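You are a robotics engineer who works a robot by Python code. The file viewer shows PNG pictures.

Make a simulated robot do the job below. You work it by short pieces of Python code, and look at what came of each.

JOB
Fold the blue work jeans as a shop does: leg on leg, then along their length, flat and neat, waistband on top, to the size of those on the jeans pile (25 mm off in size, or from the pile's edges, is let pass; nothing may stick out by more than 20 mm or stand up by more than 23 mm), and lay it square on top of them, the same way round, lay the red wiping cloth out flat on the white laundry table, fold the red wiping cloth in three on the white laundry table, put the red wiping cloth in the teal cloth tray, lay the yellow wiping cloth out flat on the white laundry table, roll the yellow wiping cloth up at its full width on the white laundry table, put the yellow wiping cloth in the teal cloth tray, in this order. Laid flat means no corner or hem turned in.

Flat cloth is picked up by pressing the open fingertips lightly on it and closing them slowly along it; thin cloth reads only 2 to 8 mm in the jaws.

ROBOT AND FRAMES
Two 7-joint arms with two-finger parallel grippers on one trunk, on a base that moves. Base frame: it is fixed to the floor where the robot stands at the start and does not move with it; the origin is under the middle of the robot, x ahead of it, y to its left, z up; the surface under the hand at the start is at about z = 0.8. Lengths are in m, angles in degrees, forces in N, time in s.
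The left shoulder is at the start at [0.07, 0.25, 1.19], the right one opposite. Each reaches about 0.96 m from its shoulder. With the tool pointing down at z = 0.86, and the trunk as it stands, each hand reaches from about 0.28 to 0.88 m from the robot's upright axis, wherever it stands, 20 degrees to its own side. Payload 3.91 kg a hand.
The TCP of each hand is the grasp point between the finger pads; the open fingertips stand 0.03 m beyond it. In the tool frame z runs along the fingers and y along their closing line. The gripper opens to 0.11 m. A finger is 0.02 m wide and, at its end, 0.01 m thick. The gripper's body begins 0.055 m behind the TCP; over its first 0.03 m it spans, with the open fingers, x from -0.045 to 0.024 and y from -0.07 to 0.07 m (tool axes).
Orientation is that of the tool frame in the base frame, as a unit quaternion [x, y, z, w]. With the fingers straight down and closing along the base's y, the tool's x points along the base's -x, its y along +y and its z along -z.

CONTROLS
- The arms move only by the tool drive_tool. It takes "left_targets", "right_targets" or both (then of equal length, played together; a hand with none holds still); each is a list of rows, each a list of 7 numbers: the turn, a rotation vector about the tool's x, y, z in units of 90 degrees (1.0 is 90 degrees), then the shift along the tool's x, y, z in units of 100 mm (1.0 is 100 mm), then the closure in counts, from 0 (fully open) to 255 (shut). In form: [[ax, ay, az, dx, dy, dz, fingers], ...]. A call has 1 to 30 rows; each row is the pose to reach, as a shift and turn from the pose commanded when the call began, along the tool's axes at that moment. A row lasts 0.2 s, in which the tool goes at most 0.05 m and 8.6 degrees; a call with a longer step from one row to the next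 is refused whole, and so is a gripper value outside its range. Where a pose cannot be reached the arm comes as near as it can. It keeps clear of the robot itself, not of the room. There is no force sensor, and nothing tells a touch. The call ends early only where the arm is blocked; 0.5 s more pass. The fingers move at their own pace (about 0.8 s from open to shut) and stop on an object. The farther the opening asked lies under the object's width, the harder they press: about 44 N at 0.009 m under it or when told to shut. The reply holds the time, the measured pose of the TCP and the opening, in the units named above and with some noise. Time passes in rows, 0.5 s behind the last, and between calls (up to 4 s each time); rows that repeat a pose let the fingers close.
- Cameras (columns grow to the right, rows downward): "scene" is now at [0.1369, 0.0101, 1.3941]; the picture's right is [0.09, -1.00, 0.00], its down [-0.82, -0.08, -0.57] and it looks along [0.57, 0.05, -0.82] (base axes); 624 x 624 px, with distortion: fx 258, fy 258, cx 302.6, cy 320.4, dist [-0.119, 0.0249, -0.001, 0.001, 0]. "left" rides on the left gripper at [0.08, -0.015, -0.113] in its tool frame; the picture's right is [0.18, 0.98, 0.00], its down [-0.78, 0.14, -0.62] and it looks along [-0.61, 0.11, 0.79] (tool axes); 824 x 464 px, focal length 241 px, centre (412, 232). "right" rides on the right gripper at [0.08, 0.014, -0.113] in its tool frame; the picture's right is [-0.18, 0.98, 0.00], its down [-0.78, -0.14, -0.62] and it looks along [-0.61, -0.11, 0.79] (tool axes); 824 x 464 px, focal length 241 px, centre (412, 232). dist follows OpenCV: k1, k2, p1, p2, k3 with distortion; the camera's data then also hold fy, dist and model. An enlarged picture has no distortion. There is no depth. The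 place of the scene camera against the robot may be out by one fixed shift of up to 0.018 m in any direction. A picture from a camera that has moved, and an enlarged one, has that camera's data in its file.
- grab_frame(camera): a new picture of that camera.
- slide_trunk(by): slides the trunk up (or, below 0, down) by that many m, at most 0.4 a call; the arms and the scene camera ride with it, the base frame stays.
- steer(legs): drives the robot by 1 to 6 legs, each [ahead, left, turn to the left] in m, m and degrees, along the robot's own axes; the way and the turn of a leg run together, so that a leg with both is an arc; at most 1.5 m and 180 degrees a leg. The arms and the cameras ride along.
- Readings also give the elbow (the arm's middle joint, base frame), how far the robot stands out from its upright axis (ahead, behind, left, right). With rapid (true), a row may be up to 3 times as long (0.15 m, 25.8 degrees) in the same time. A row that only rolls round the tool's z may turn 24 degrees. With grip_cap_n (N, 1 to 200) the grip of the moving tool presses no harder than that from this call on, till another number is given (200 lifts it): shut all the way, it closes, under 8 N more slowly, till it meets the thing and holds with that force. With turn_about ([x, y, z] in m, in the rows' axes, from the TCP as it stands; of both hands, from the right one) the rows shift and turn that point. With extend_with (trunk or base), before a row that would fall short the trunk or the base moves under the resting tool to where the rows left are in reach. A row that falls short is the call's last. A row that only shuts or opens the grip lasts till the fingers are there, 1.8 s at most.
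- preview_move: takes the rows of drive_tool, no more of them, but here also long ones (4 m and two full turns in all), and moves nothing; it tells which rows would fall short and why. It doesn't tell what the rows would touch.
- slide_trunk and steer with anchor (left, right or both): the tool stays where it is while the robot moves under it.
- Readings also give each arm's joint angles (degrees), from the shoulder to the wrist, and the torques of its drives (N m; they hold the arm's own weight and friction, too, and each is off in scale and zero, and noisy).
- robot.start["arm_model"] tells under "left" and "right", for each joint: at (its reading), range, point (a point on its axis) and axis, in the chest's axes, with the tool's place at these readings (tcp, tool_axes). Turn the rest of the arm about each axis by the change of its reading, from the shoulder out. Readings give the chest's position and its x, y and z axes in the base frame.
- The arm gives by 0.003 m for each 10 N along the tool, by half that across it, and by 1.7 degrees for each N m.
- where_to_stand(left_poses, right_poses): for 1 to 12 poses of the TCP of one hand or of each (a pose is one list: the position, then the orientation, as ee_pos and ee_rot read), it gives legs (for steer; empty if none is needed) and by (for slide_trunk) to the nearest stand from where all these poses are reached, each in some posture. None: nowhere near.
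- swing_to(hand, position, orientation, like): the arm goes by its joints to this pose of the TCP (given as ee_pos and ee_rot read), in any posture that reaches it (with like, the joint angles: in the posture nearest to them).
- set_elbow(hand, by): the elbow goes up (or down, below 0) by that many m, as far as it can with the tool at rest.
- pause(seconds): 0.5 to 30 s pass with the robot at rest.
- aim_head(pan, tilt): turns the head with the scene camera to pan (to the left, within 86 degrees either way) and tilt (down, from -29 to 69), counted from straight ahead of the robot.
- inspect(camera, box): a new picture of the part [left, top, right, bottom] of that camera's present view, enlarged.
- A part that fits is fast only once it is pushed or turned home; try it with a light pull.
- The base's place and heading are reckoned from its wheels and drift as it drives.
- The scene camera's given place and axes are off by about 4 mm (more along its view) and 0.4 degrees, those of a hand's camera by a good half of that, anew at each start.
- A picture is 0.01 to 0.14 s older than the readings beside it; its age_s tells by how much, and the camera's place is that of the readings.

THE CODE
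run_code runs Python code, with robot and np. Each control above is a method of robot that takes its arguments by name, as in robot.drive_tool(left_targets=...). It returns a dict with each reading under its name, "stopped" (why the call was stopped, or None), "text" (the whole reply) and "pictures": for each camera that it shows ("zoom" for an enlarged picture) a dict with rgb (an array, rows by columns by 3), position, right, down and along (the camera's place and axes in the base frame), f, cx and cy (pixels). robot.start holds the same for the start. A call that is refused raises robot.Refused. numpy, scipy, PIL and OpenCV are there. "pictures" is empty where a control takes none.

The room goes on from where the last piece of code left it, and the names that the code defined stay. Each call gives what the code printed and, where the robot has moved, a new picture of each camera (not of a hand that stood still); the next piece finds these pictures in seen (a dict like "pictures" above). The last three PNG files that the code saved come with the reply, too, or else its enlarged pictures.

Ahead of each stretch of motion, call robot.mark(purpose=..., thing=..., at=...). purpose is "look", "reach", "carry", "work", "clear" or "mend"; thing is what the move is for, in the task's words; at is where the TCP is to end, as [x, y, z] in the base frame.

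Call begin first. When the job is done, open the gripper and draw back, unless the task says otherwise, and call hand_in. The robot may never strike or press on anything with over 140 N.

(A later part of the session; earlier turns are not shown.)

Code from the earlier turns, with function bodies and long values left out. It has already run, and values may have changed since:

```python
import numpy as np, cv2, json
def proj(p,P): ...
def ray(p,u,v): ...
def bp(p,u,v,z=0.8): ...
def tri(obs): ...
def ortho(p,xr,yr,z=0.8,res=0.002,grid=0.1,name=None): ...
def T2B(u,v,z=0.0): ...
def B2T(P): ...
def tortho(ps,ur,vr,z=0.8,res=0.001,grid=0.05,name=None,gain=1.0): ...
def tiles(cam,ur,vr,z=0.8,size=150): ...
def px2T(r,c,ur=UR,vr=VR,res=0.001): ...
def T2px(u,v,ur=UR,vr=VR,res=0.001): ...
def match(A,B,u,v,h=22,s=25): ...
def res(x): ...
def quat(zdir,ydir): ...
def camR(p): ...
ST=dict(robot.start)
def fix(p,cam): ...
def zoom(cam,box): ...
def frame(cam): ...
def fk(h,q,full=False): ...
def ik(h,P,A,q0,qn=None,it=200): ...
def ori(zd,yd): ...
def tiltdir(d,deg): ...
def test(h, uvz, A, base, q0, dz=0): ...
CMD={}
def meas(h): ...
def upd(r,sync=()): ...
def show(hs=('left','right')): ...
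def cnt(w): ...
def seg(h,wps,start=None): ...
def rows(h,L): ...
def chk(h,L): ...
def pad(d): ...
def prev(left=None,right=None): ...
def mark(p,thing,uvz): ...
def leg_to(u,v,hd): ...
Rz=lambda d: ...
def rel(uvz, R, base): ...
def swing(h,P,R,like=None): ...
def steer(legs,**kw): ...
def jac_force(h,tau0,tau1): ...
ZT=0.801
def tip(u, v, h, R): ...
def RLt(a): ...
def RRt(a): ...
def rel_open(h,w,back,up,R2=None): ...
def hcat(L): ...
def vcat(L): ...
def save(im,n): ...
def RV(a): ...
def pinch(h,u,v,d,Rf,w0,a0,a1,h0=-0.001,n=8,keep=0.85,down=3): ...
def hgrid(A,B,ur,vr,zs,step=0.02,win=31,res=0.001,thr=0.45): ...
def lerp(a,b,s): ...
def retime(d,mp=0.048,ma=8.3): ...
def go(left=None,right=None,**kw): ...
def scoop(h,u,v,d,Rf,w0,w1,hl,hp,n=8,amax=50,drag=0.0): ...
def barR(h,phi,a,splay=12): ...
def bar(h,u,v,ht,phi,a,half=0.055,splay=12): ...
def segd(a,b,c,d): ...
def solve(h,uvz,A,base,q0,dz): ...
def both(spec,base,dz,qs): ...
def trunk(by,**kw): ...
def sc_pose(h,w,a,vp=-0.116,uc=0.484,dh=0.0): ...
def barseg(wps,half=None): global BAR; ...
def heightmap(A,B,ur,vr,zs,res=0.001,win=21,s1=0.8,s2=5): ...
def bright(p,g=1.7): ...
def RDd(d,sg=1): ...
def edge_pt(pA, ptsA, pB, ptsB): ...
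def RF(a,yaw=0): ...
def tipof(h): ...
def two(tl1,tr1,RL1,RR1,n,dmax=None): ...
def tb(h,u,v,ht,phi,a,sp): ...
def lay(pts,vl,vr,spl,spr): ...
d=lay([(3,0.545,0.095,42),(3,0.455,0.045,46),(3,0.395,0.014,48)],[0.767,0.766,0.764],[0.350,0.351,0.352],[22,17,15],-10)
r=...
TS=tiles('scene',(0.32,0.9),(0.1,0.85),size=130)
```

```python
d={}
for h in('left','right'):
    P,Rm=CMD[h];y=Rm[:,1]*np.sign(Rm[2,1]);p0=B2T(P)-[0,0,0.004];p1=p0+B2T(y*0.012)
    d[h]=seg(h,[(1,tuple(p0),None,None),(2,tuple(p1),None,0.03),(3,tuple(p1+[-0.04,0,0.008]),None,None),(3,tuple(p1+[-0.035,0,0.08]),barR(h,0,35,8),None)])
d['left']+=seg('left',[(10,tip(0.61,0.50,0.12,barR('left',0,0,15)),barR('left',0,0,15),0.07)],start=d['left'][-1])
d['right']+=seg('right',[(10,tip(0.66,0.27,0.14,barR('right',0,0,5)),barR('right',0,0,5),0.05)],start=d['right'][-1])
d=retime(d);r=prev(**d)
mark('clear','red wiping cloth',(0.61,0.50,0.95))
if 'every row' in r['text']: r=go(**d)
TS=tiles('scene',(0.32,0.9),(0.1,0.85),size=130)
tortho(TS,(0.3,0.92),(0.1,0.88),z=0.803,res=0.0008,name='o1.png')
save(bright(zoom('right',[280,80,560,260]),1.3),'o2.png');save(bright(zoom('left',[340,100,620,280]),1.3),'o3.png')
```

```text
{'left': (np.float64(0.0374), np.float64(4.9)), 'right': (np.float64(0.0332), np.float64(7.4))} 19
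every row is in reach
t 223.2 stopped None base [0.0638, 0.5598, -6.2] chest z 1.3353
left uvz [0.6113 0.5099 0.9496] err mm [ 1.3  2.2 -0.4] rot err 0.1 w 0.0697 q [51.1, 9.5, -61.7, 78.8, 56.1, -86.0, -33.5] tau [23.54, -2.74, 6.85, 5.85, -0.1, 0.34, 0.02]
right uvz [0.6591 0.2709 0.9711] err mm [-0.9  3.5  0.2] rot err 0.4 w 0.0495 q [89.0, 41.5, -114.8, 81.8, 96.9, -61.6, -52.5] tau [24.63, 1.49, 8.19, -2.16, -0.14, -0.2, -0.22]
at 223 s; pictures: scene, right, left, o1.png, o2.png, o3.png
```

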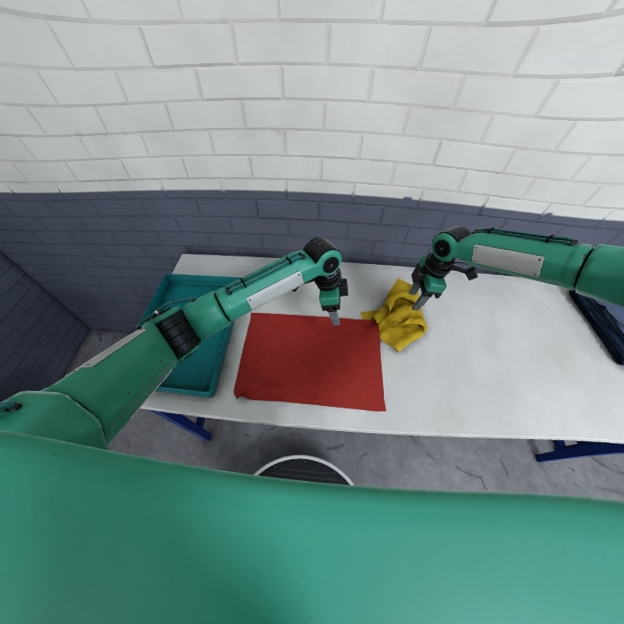

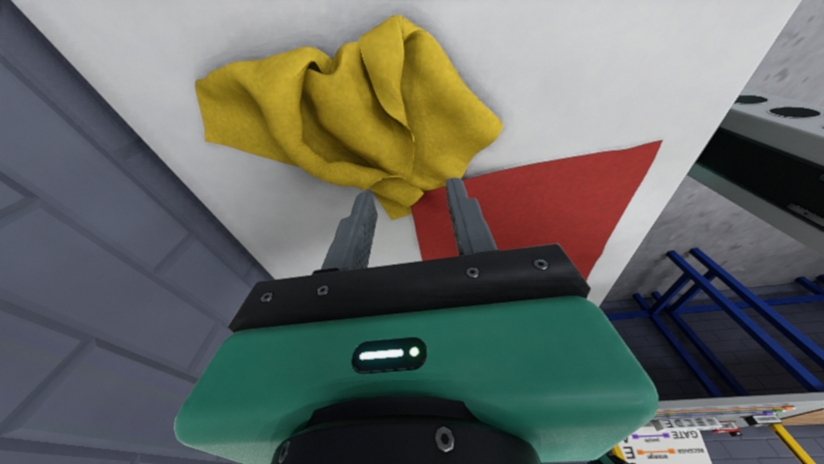

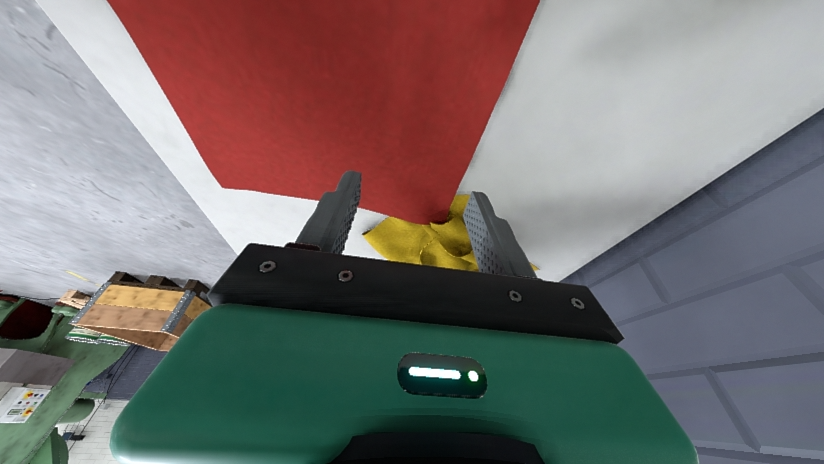

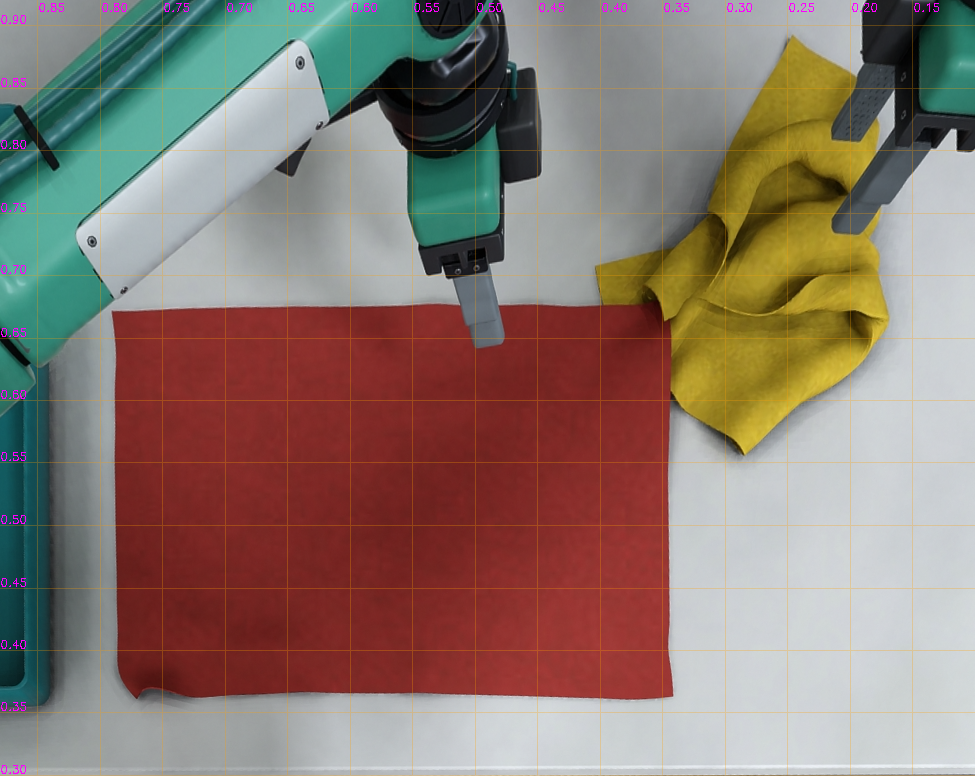

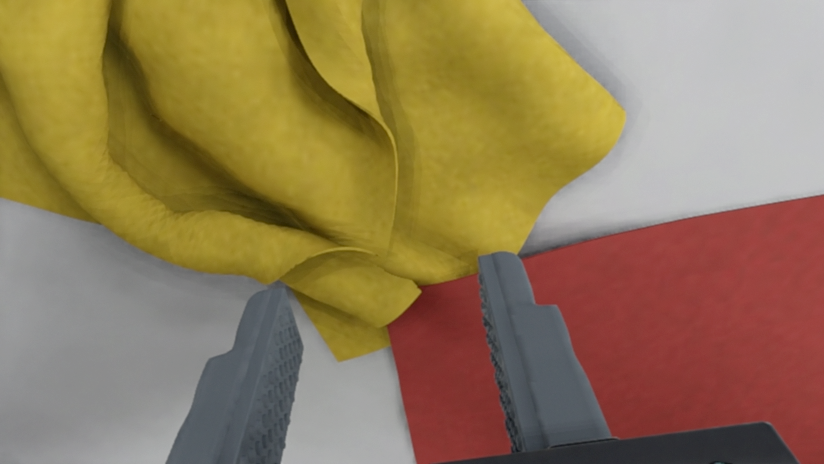

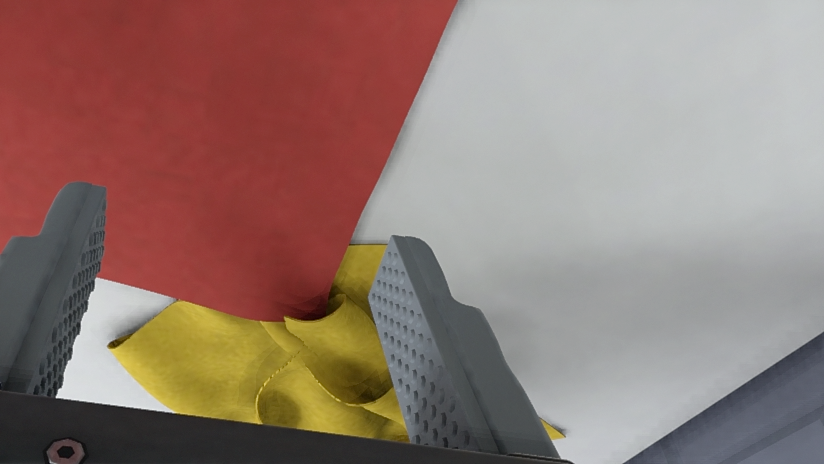

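```python
RLp=barR('left',0,0,12);RRp=barR('right',0,0,10)
mark('mend','yellow wiping cloth',(0.708,0.32,0.835))
L=seg('left',[(4,tip(0.624,0.442,0.02,RLp),RLp,0.07),(2,tip(0.624,0.442,-0.001,RLp),None,0.07)])
R=seg('right',[(4,tip(0.71,0.32,0.04,RRp),RRp,0.05),(2,tip(0.71,0.32,0.005,RRp),None,0.05),(4,None,None,0.0),(1,None,None,None)])
r=prev(left=L,right=R)
if 'every row' in r['text']: r=go(left=L,right=R)
a=zoom('right',[280,80,560,260])
if ST['right_gripper_width']>0.0012:
    r=go(right=seg('right',[(2,tip(0.712,0.312,0.02,RRp),None,None),(6,tip(0.725,0.255,0.025,RRp),None,None)]))
a=zoom('right',[280,80,560,260]);a=zoom('left',[340,100,620,280])
```

```text
{'left': (np.float64(0.0402), np.float64(0.8)), 'right': (np.float64(0.0394), np.float64(1.3))} 11
every row is in reach
t 231.6 stopped None base [0.0638, 0.5598, -6.2] chest z 1.3343
left uvz [0.6252 0.4501 0.833 ] err mm [1.2 1.9 3.7] rot err 0.3 w 0.0696 q [49.1, -3.6, -66.4, 53.2, 50.4, -73.7, -40.6] tau [20.44, -4.31, 3.77, 4.79, -0.35, 0.32, 0.07]
right uvz [0.7095 0.3177 0.8377] err mm [-0.5  2.9  2.2] rot err 0.2 w 0.0038 q [73.0, 26.3, -110.5, 54.1, 104.4, -54.0, -66.8] tau [25.68, 2.25, 5.71, -2.02, -0.21, -0.24, -0.15]
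t 233.6 stopped None base [0.0638, 0.5598, -6.2] chest z 1.3334
right uvz [0.7254 0.2556 0.8568] err mm [0.4 5.8 1.3] rot err 0.7 w 0.0038 q [72.7, 29.9, -106.4, 49.7, 106.0, -58.5, -75.4] tau [29.52, 6.99, 5.46, -5.11, -1.32, 0.12, -0.2]
at 234 s; pictures: scene, right, left, 635_zoom.png, 637_zoom.png, 638_zoom.png
```

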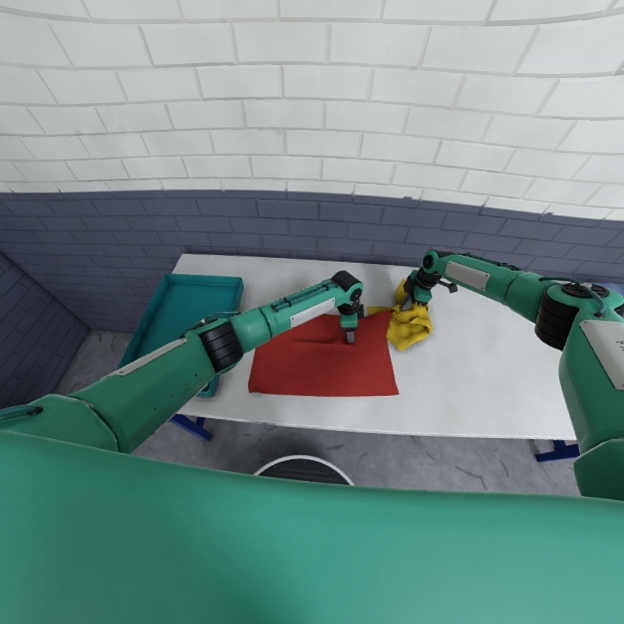

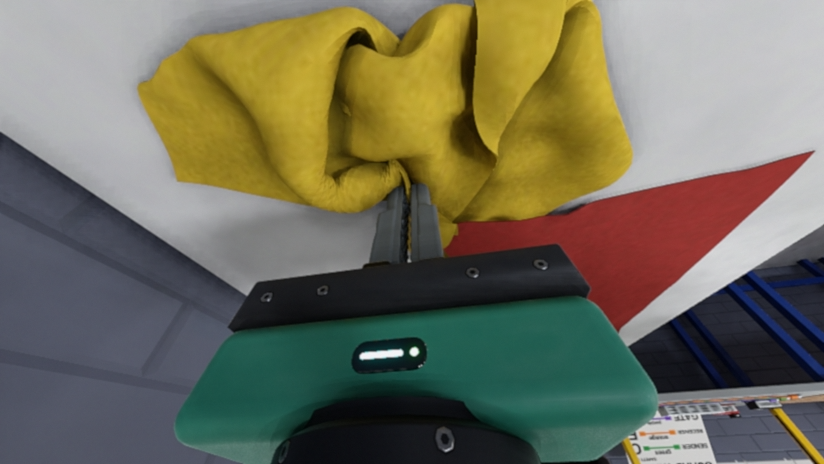

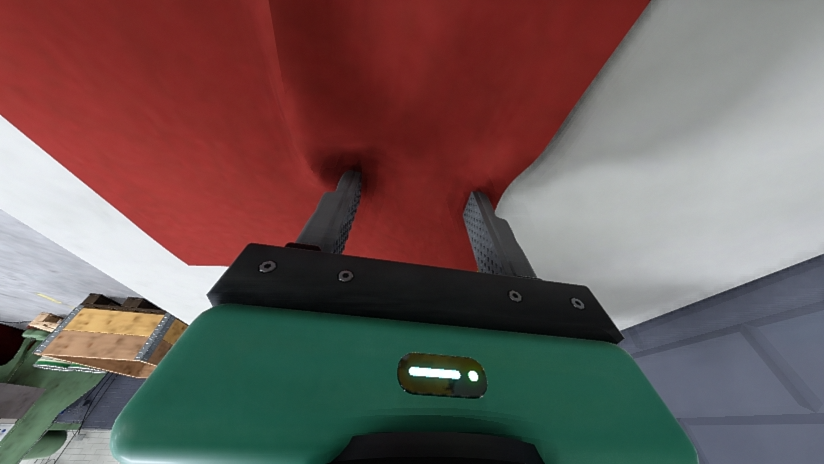

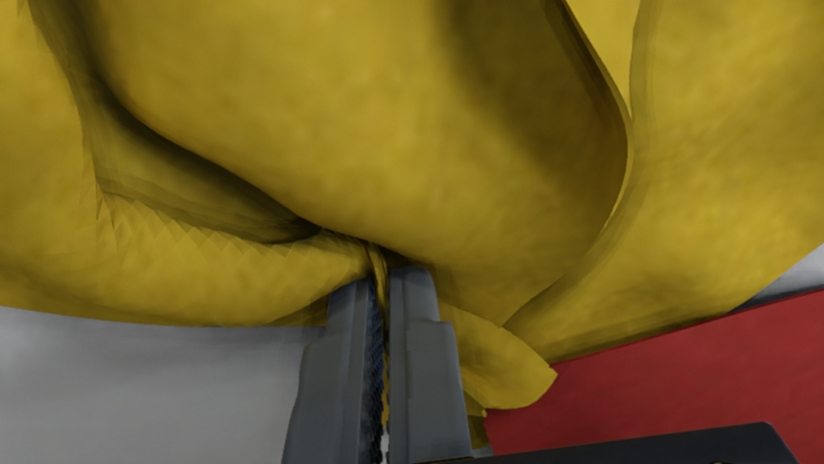

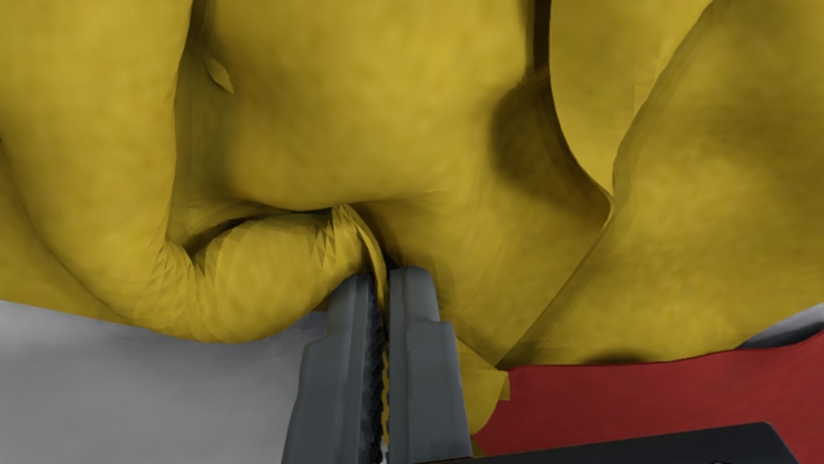

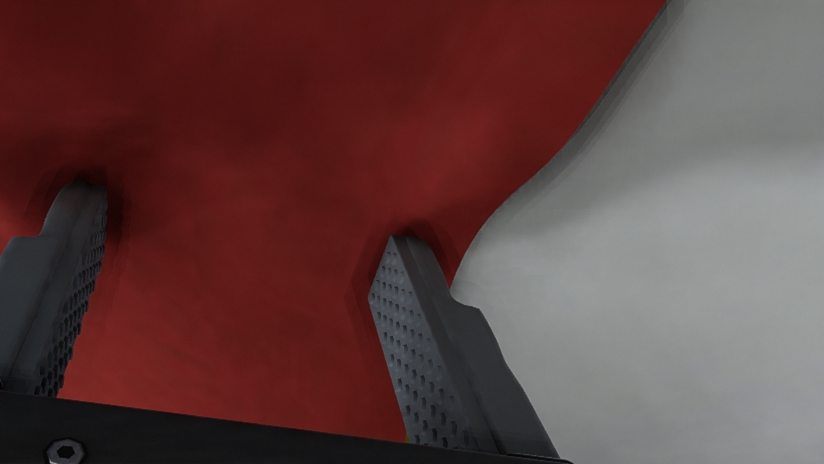

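```python
print(jac_force('right',[24.63,1.49,8.19,-2.16,-0.14,-0.2,-0.22],ST['right_joint torques']).round(1),jac_force('right',[25.68,2.25,5.71,-2.02,-0.21,-0.24,-0.15],ST['right_joint torques']).round(1))
save(bright(zoom('scene',[355,280,425,350]),1.3),'o1.png');save(bright(zoom('right',[400,185,540,263]),1.4),'o2.png')
```

```text
[-0.3  7.8 -5.5] [-2.5  6.4 -3.8]
at 234 s; pictures: o1.png, o2.png
```

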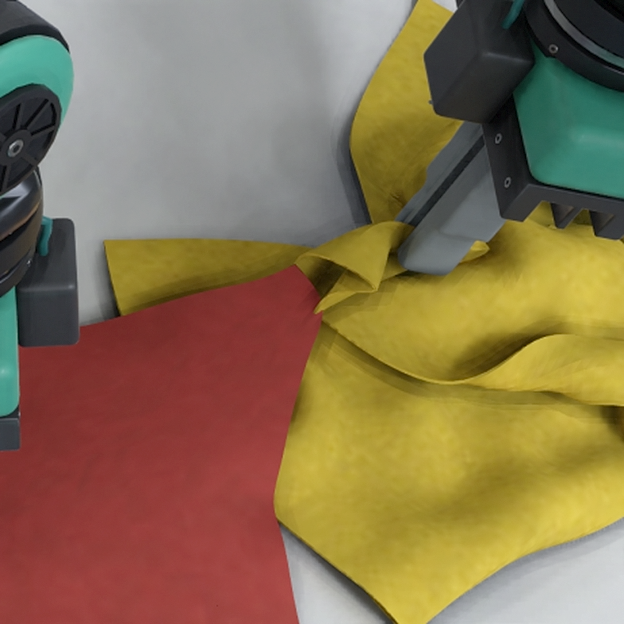

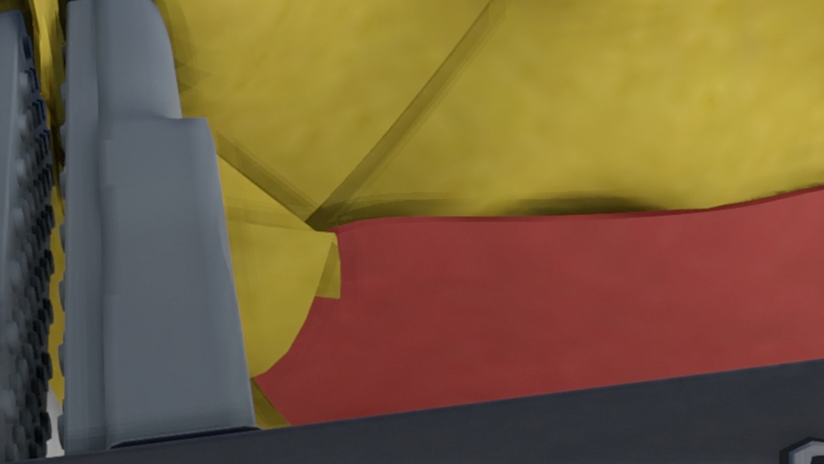

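```python
tau0=[24.63,1.49,8.19,-2.16,-0.14,-0.2,-0.22]
mark('mend','yellow wiping cloth',(0.735,0.22,0.87))
L=seg('left',[(2,tip(0.624,0.442,-0.008,RLp),None,None),(6,None,None,None)])
R=seg('right',[(2,None,None,None),(6,tip(0.733,0.228,0.04,RRp),None,None)])
r=go(left=L,right=R)
print(jac_force('right',tau0,ST['right_joint torques']).round(1))
save(bright(zoom('scene',[355,275,435,355]),1.3),'o1.png');save(bright(zoom('right',[380,165,560,263]),1.4),'o2.png')
```

```text
t 235.6 stopped None base [0.0638, 0.5597, -6.3] chest z 1.3336
left uvz [0.6266 0.4472 0.8331] err mm [ 2.6 -1.1 10.8] rot err 1.0 w 0.0691 q [49.2, -4.2, -66.0, 52.2, 50.8, -72.9, -41.4] tau [11.4, 3.4, -1.11, -0.24, -0.85, -2.02, 0.0]
right uvz [0.7314 0.2301 0.8698] err mm [-1.6  7.3 -0.7] rot err 0.9 w 0.0031 q [73.8, 30.9, -106.5, 47.4, 108.3, -60.3, -79.2] tau [31.25, 9.38, 5.6, -7.62, -1.77, 0.46, -0.13]
[-3.8 11.3 -5.8]
at 236 s; pictures: scene, right, o1.png, o2.png
```

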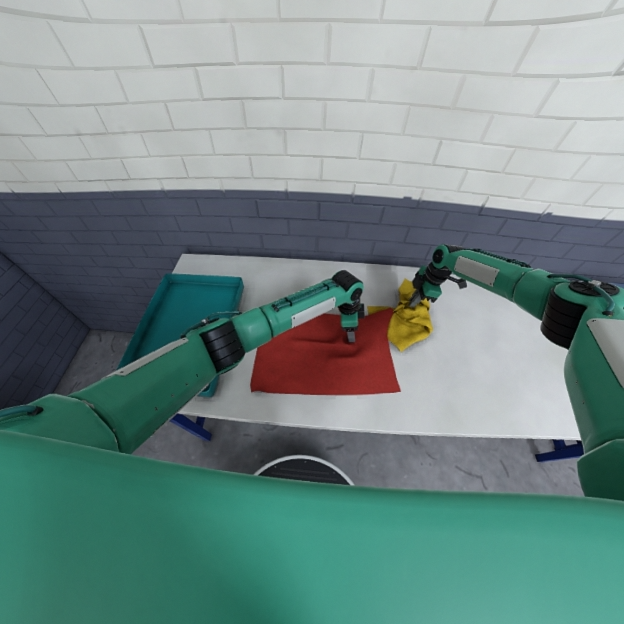

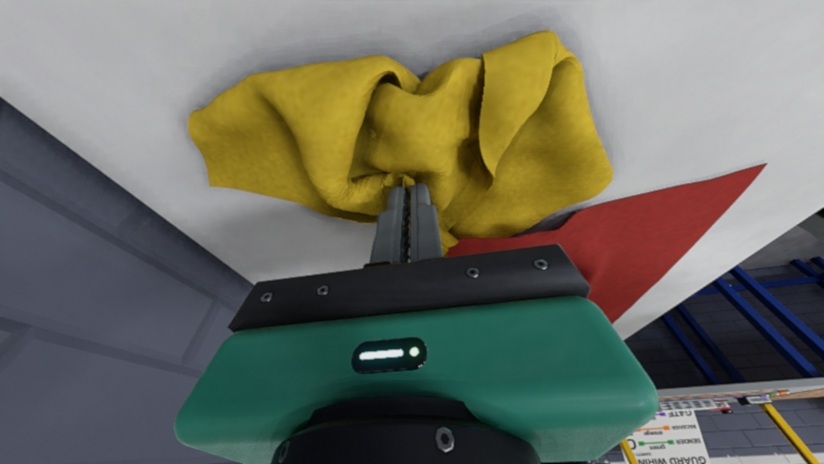

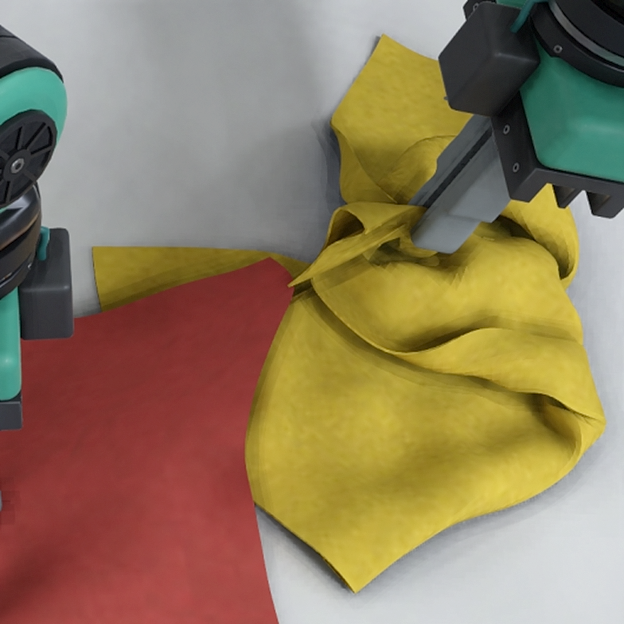

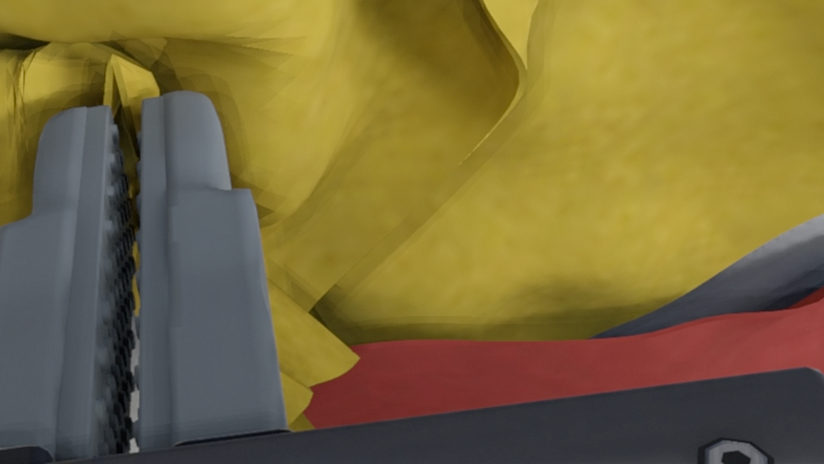

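```python
import inspect as _ins
pl=frame('left');pr=frame('right');ps=frame('scene')
save(pl['rgb'],'a.png') if False else None
from PIL import Image
Image.fromarray(pl['rgb']).save('l.png');Image.fromarray(pr['rgb']).save('r.png');Image.fromarray(ps['rgb']).save('s.png')
print(tipof('left'),tipof('right'))
```

```text
[0.624 0.442 0.793] [0.733 0.228 0.841]
at 236 s; pictures: l.png, r.png, s.png
```

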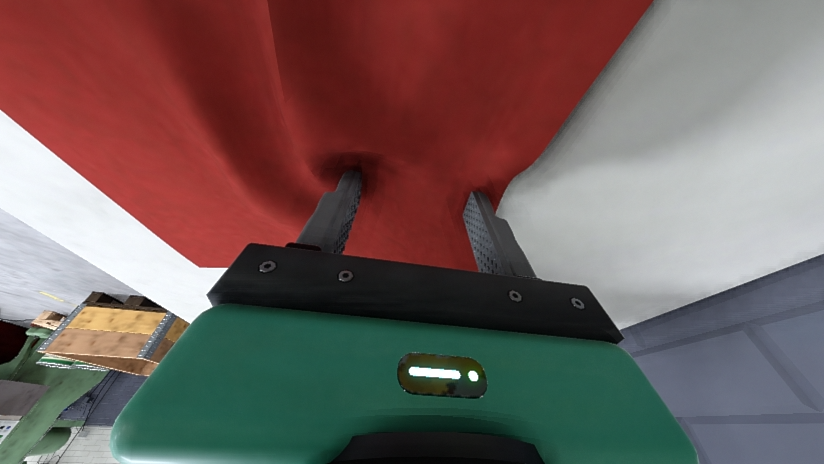

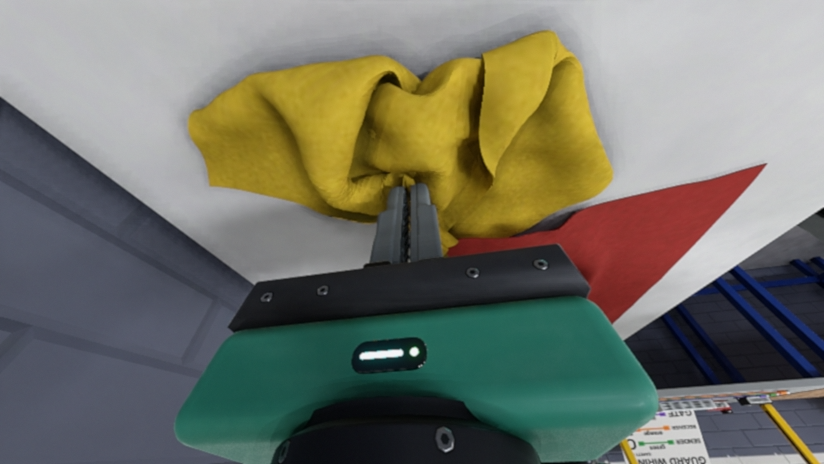

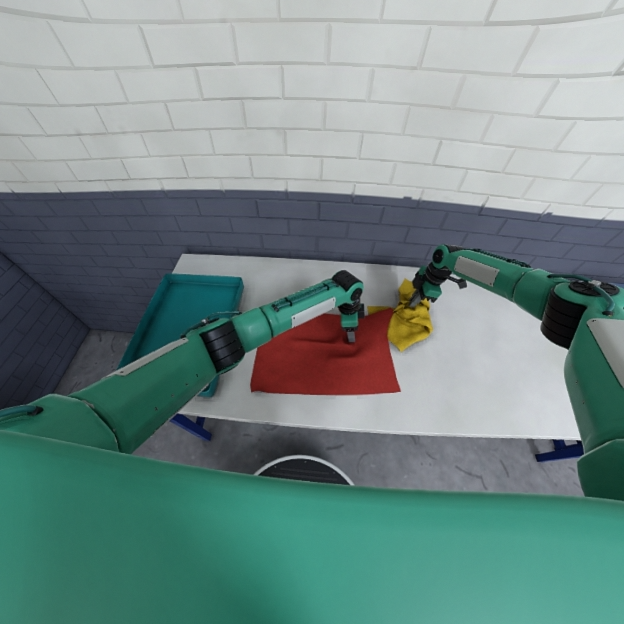

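```python
z1=zoom('scene',[345,270,449,374]);z2=zoom('right',[380,170,540,260])
z3=zoom('scene',[370,290,422,342])
save(z1['rgb'],'z1.png');save(z2['rgb'],'z2.png');save(z3['rgb'],'z3.png')
print({k:v for k,v in ST.items() if k!='pictures' and k!='text'})
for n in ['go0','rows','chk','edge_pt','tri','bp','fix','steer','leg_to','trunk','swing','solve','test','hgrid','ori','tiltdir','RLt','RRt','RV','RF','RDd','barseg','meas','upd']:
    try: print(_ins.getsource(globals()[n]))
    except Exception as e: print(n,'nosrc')
```

```text
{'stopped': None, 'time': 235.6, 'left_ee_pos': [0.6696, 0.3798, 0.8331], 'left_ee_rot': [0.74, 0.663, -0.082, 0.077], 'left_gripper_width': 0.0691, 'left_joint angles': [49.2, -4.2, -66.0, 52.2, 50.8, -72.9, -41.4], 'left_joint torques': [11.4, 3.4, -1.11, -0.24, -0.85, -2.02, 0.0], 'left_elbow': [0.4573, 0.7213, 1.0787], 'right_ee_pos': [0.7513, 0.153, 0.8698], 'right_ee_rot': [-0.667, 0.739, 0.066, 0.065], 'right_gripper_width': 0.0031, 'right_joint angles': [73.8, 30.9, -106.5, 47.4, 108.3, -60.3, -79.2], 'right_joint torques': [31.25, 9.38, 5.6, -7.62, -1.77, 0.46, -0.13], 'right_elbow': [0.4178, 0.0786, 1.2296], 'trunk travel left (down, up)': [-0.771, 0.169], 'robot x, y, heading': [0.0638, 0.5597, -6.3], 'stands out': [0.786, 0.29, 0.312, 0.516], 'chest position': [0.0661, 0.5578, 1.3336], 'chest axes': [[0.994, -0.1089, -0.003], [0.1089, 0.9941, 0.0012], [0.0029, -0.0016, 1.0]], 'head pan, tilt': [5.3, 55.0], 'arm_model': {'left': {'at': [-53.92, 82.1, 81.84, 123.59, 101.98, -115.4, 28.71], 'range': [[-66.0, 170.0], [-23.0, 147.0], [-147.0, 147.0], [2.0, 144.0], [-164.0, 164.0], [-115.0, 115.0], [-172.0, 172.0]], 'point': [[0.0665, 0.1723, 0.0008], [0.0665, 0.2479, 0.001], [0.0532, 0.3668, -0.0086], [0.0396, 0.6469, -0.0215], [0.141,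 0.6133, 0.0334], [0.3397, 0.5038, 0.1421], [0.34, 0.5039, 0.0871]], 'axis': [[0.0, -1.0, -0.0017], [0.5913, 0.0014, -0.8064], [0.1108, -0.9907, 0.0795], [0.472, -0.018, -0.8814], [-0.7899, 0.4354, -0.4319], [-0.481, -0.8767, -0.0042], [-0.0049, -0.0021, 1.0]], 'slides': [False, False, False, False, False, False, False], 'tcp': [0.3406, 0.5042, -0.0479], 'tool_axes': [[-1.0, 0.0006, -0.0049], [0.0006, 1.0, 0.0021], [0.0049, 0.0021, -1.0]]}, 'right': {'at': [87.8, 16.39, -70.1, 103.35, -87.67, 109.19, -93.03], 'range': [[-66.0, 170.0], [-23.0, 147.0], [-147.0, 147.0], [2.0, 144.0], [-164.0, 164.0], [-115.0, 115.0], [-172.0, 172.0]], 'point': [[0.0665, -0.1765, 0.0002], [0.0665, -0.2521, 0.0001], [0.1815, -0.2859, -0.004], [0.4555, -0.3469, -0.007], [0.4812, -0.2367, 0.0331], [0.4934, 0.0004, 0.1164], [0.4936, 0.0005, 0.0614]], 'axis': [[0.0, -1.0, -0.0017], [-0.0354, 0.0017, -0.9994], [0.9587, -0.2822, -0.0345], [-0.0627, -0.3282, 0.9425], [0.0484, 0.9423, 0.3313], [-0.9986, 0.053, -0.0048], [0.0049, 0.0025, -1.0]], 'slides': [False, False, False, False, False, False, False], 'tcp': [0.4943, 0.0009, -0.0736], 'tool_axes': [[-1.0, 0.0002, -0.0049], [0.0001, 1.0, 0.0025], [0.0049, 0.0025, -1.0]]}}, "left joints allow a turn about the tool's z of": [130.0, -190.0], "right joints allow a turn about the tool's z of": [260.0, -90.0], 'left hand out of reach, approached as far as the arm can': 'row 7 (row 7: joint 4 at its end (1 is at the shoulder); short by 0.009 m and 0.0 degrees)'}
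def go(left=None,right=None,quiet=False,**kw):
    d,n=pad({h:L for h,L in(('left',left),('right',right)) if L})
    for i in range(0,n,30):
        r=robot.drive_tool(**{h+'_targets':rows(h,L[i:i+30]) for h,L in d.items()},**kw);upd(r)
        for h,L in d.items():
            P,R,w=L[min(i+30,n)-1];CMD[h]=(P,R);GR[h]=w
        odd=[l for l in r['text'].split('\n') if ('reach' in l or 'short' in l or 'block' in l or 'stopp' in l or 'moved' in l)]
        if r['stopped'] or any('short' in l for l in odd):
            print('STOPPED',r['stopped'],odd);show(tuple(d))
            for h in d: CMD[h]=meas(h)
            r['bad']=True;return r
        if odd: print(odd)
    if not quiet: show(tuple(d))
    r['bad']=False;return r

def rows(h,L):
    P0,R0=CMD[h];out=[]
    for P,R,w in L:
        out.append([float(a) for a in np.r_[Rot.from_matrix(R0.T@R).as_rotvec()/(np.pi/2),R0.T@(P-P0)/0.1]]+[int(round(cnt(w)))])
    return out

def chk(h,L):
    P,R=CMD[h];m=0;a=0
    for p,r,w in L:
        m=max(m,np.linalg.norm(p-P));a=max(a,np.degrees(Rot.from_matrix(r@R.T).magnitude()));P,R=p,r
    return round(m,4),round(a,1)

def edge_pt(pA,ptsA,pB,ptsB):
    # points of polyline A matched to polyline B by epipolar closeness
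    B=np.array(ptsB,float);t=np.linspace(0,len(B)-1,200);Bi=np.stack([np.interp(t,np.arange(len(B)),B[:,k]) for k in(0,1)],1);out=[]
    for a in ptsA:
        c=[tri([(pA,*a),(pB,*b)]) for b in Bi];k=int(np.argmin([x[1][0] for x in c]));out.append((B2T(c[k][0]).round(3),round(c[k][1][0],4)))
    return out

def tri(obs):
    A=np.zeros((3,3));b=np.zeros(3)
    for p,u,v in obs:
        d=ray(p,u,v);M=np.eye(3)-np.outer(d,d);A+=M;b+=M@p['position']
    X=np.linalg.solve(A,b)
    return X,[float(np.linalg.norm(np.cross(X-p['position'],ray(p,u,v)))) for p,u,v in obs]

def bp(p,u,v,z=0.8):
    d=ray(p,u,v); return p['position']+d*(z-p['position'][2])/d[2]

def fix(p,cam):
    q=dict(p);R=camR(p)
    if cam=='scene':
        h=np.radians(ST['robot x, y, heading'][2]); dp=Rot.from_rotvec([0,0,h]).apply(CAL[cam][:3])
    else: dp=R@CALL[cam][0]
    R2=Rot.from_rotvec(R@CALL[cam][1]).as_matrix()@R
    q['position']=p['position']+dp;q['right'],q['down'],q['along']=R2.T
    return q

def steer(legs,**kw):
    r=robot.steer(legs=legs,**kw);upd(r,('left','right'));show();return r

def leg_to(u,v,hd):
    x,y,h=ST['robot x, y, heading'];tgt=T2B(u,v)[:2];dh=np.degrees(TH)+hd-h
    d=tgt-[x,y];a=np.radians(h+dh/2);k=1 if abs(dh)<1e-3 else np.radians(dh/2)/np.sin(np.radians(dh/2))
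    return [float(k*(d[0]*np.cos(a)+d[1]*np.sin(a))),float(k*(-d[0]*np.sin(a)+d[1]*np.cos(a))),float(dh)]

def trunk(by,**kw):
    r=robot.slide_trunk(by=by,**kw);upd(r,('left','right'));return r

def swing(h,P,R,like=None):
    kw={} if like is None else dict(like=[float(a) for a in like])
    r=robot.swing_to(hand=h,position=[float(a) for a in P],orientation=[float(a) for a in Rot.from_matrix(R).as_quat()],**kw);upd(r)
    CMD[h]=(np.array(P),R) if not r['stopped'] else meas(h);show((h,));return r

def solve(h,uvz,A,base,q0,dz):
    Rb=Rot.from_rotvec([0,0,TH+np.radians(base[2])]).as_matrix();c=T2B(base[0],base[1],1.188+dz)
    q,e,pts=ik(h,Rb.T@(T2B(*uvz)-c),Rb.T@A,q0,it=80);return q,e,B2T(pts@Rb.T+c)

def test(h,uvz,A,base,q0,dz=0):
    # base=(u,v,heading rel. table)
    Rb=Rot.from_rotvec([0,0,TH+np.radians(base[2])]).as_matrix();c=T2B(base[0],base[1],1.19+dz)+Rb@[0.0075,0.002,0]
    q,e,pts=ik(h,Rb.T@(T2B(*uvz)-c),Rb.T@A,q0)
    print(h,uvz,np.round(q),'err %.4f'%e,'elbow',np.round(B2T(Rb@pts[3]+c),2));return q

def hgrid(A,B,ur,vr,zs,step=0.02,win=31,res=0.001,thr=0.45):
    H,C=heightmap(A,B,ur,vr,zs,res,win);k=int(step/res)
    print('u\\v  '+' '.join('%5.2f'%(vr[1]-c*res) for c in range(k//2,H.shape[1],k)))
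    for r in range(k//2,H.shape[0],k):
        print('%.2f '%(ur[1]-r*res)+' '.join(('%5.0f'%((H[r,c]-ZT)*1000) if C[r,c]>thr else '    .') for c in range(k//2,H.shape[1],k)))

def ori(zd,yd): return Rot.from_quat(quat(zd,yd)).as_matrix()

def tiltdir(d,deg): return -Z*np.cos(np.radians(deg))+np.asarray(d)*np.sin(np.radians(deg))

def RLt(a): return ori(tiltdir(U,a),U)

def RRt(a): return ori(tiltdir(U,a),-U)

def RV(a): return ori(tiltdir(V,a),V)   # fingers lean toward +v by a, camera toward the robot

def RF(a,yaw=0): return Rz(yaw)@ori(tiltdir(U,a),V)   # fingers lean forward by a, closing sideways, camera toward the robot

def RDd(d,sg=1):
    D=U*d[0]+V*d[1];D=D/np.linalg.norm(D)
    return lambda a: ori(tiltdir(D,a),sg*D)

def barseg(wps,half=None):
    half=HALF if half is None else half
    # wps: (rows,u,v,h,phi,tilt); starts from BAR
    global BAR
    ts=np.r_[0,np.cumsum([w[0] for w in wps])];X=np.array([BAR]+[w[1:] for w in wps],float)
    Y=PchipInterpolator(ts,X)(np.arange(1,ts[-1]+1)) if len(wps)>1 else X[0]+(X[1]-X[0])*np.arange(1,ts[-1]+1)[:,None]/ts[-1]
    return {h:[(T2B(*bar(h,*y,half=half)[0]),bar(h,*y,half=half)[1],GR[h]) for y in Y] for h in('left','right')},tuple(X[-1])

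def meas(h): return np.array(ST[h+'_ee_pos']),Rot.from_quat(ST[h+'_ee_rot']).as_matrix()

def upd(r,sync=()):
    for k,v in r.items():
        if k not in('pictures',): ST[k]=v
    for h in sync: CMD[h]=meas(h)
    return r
at 236 s; pictures: z1.png, z2.png, z3.png
```

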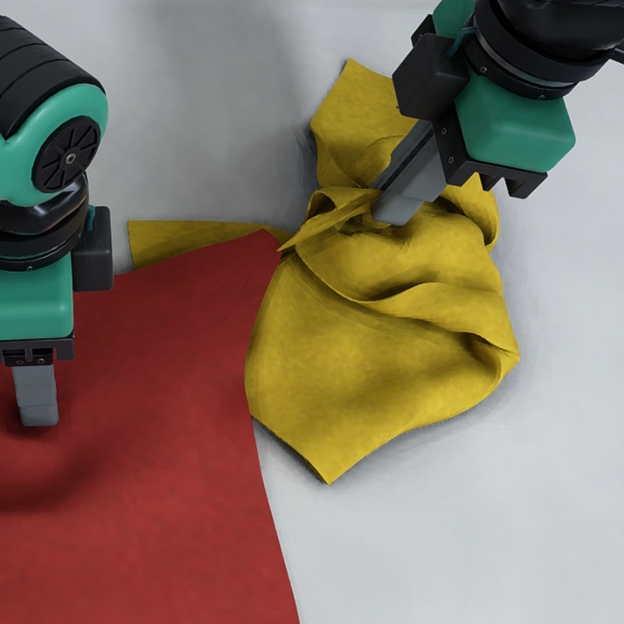

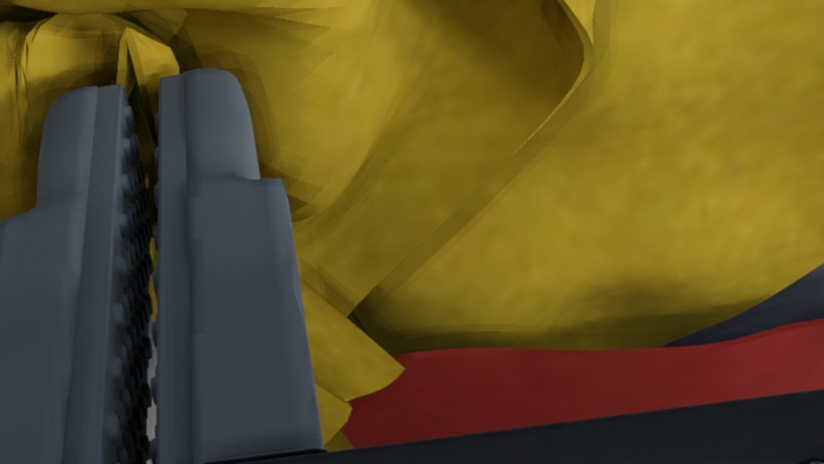

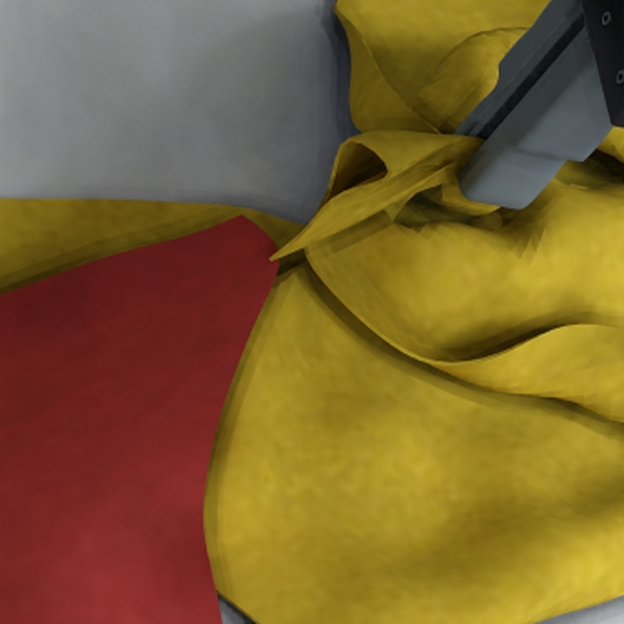

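```python
print(jac_force('right',tau0,ST['right_joint torques']))
t=(0.742,0.196,0.062)
mark('mend','yellow wiping cloth',tip(*t,RRp))
L=seg('right',[(1,tip(*t,RRp),RRp,0)])
r=go(right=L)
print(jac_force('right',tau0,ST['right_joint torques']),ST['right_gripper_width'])
z1=zoom('scene',[345,270,449,374]);z2=zoom('right',[330,130,570,265])
z3=zoom('scene',[370,290,422,342])
save(z1['rgb'],'z1.png');save(z2['rgb'],'z2.png');save(z3['rgb'],'z3.png')
```

```text
[-3.75319797 11.3388038  -5.82617147]
t 237.0 stopped None base [0.0638, 0.5597, -6.2] chest z 1.3337
right uvz [0.7419 0.1935 0.8945] err mm [-0.1  2.7  2. ] rot err 0.1 w 0.0002 q [75.0, 32.5, -104.8, 45.0, 108.2, -63.1, -82.6] tau [27.69, 3.56, 6.08, -2.65, -0.16, -0.08, -0.13]
[ 2.33102924  2.63633934 -4.65921898] 0.0002
at 237 s; pictures: scene, right, z1.png, z2.png, z3.png
```

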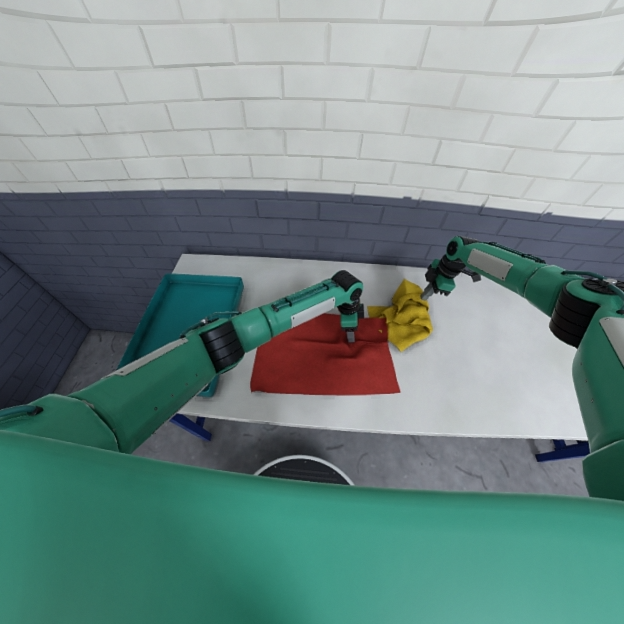

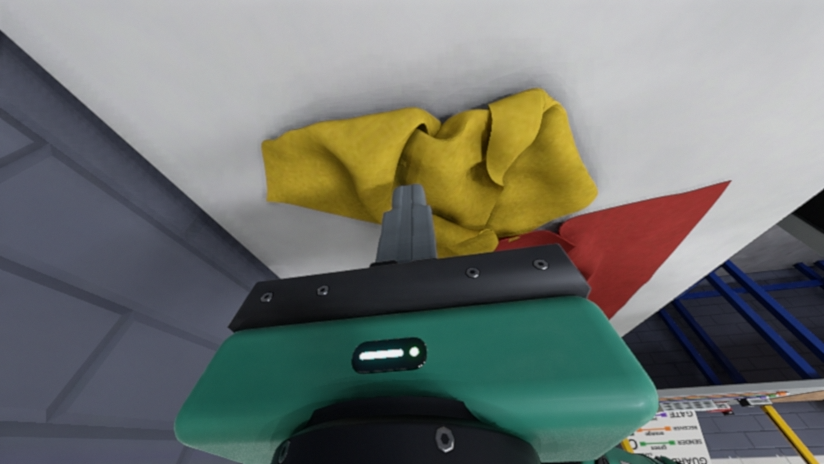

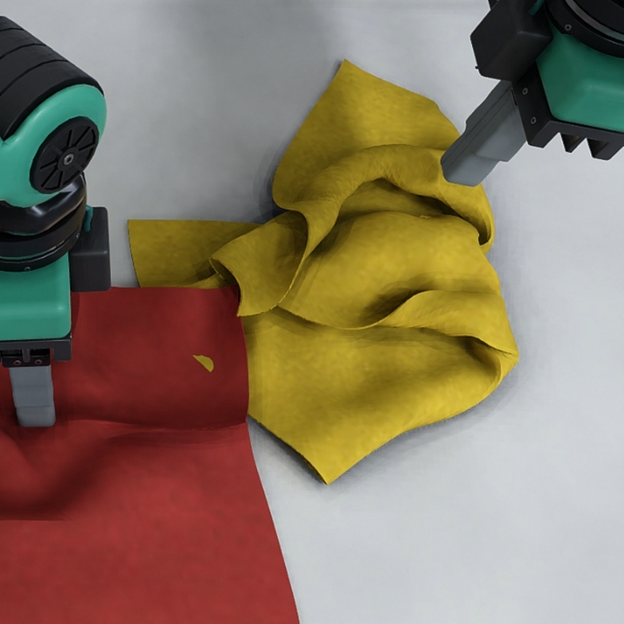

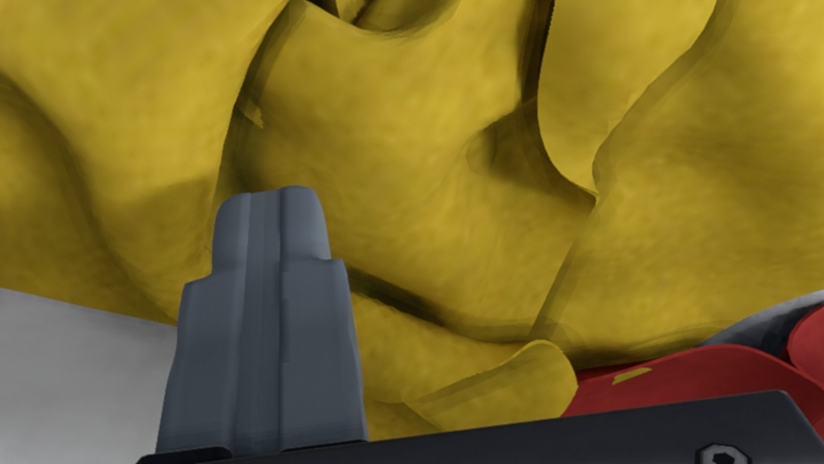

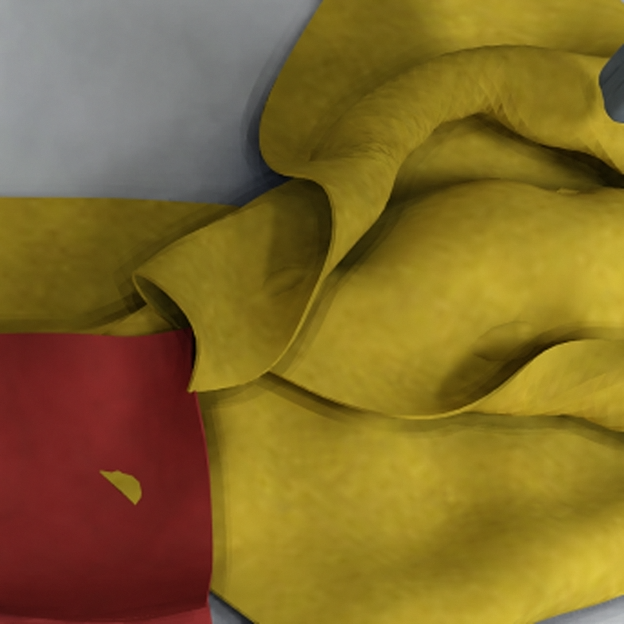

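```python
X,e=tri([(z1,205,362),(z2,632,374)]);print('poke',B2T(X),e)
for hh in (0.01,0.02,0.03):
    print(hh,'hook',B2T(bp(z3,190,390,ZT+hh)),'redcorner',B2T(bp(z3,190,331,ZT+hh)),'flap far',B2T(bp(z3,133,277,ZT+hh)),'neck',B2T(bp(z3,320,180,ZT+hh)))
A=tiles('scene',(0.5,0.9),(0.1,0.5),size=104);B=tiles('right',(0.5,0.9),(0.1,0.5),size=200)
im=hcat([tortho(A,(0.5,0.9),(0.1,0.5),ZT+0.02,0.0007,0.02,gain=1.3),tortho(B,(0.5,0.9),(0.1,0.5),ZT+0.02,0.0007,0.02,gain=1.3)]) if True else None
save(im,'o.png')
hgrid(A,B,(0.56,0.86),(0.14,0.36),np.arange(ZT-0.002,ZT+0.07,0.002))
```

```text
poke [0.63631193 0.33905403 0.80057316] [0.002418866292891102, 0.0024188662928912464]
0.01 hook [0.66241797 0.31895953 0.811     ] redcorner [0.68409272 0.31690936 0.811     ] flap far [0.7029274  0.33225204 0.811     ] neck [0.74600776 0.27107417 0.811     ]
0.02 hook [0.65532219 0.32228043 0.821     ] redcorner [0.6766973 0.3202586 0.821    ] flap far [0.6952716  0.33538918 0.821     ] neck [0.73775641 0.27505704 0.821     ]
0.03 hook [0.6482264  0.32560133 0.831     ] redcorner [0.66930187 0.32360784 0.831     ] flap far [0.68761581 0.33852632 0.831     ] neck [0.72950507 0.27903992 0.831     ]
u\v   0.35  0.33  0.31  0.29  0.27  0.25  0.23  0.21  0.19  0.17  0.15
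0.85    64     .     0     .     2     2     2     .     .    -2     .
0.83    64     .     .    -2     2     2     0     2     2     .     .
0.81    64     .     .     .     2     4     .    12    16     .     .
0.79    66     .     .     .     .     .     .     .     .     .     .
0.77    30     .     .     .    58     .     .    22    22     .    12
0.75    64    10     .     .     .     .     .    22    22     .     8
0.73     .     .    44     .    28    28    32     .     .     .     8
0.71     .     .     .    54    30    30    40     .     .     .     .
0.69     .     .     .     .     .    20     .     .    20     .    16
0.67     .    28     .     4     4     .     .     .    20     .    14
0.65     .    28     .     4     .     .     .    68     .     .    14
0.63     .    32    32    14    60     6     6     .     .    14    26
0.61     .     .     6     .     8     8     .     .     .     .     .
0.59     .     .     .     .     .     .     .     .     .     .     .
0.57    20    -2    -2     .     .     .     .     .     .     .     .
at 237 s; pictures: o.png
```

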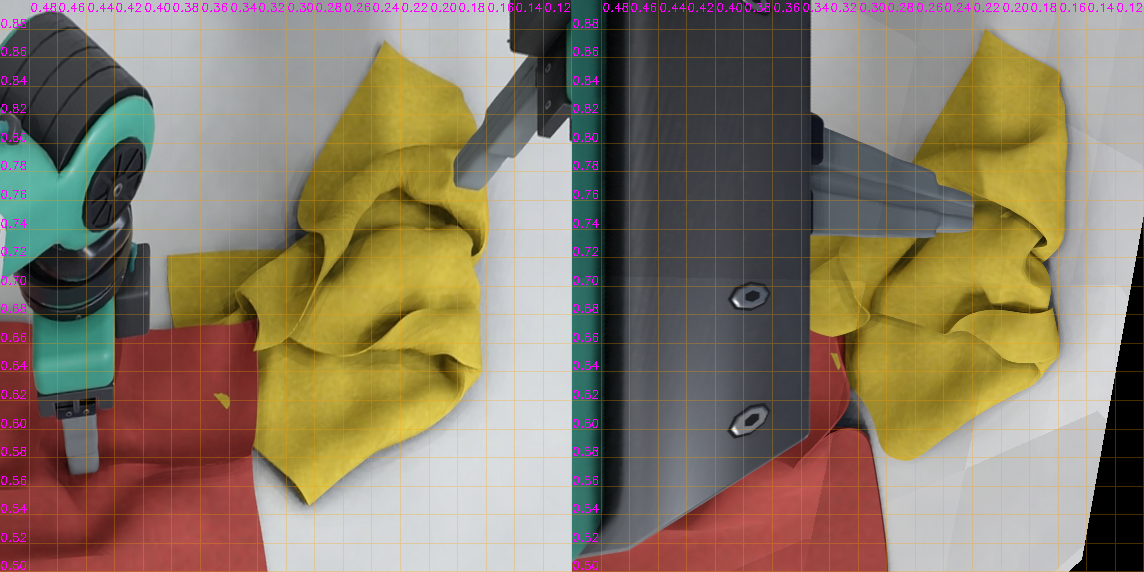

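```python
t=(0.685,0.29,0.06)
mark('mend','yellow wiping cloth',tip(*t,RRp))
L=seg('right',[(4,tip(*t,RRp),RRp,0.07)])
r=go(right=L)
f=frame('right');c=proj(f,T2B(0.665,0.32,ZT+0.01));print(c)
z2=zoom('right',[c[0]-110,c[1]-70,c[0]+110,c[1]+54]);save(z2['rgb'],'z2.png')
z4=zoom('right',[c[0]-68,c[1]-38,c[0]+68,c[1]+38]);save(bright(z4['rgb']) if False else z4['rgb'],'z4.png')
```

```text
t 238.3 stopped None base [0.0638, 0.5598, -6.2] chest z 1.336
right uvz [0.6853 0.2895 0.8933] err mm [0.3 4.7 2.8] rot err 0.1 w 0.0695 q [78.5, 35.2, -111.1, 67.6, 101.4, -55.6, -61.7] tau [26.2, 2.94, 8.26, -2.21, 0.02, -0.32, -0.27]
[438.83142747 180.2362482 ]
at 238 s; pictures: scene, right, z2.png, z4.png
```

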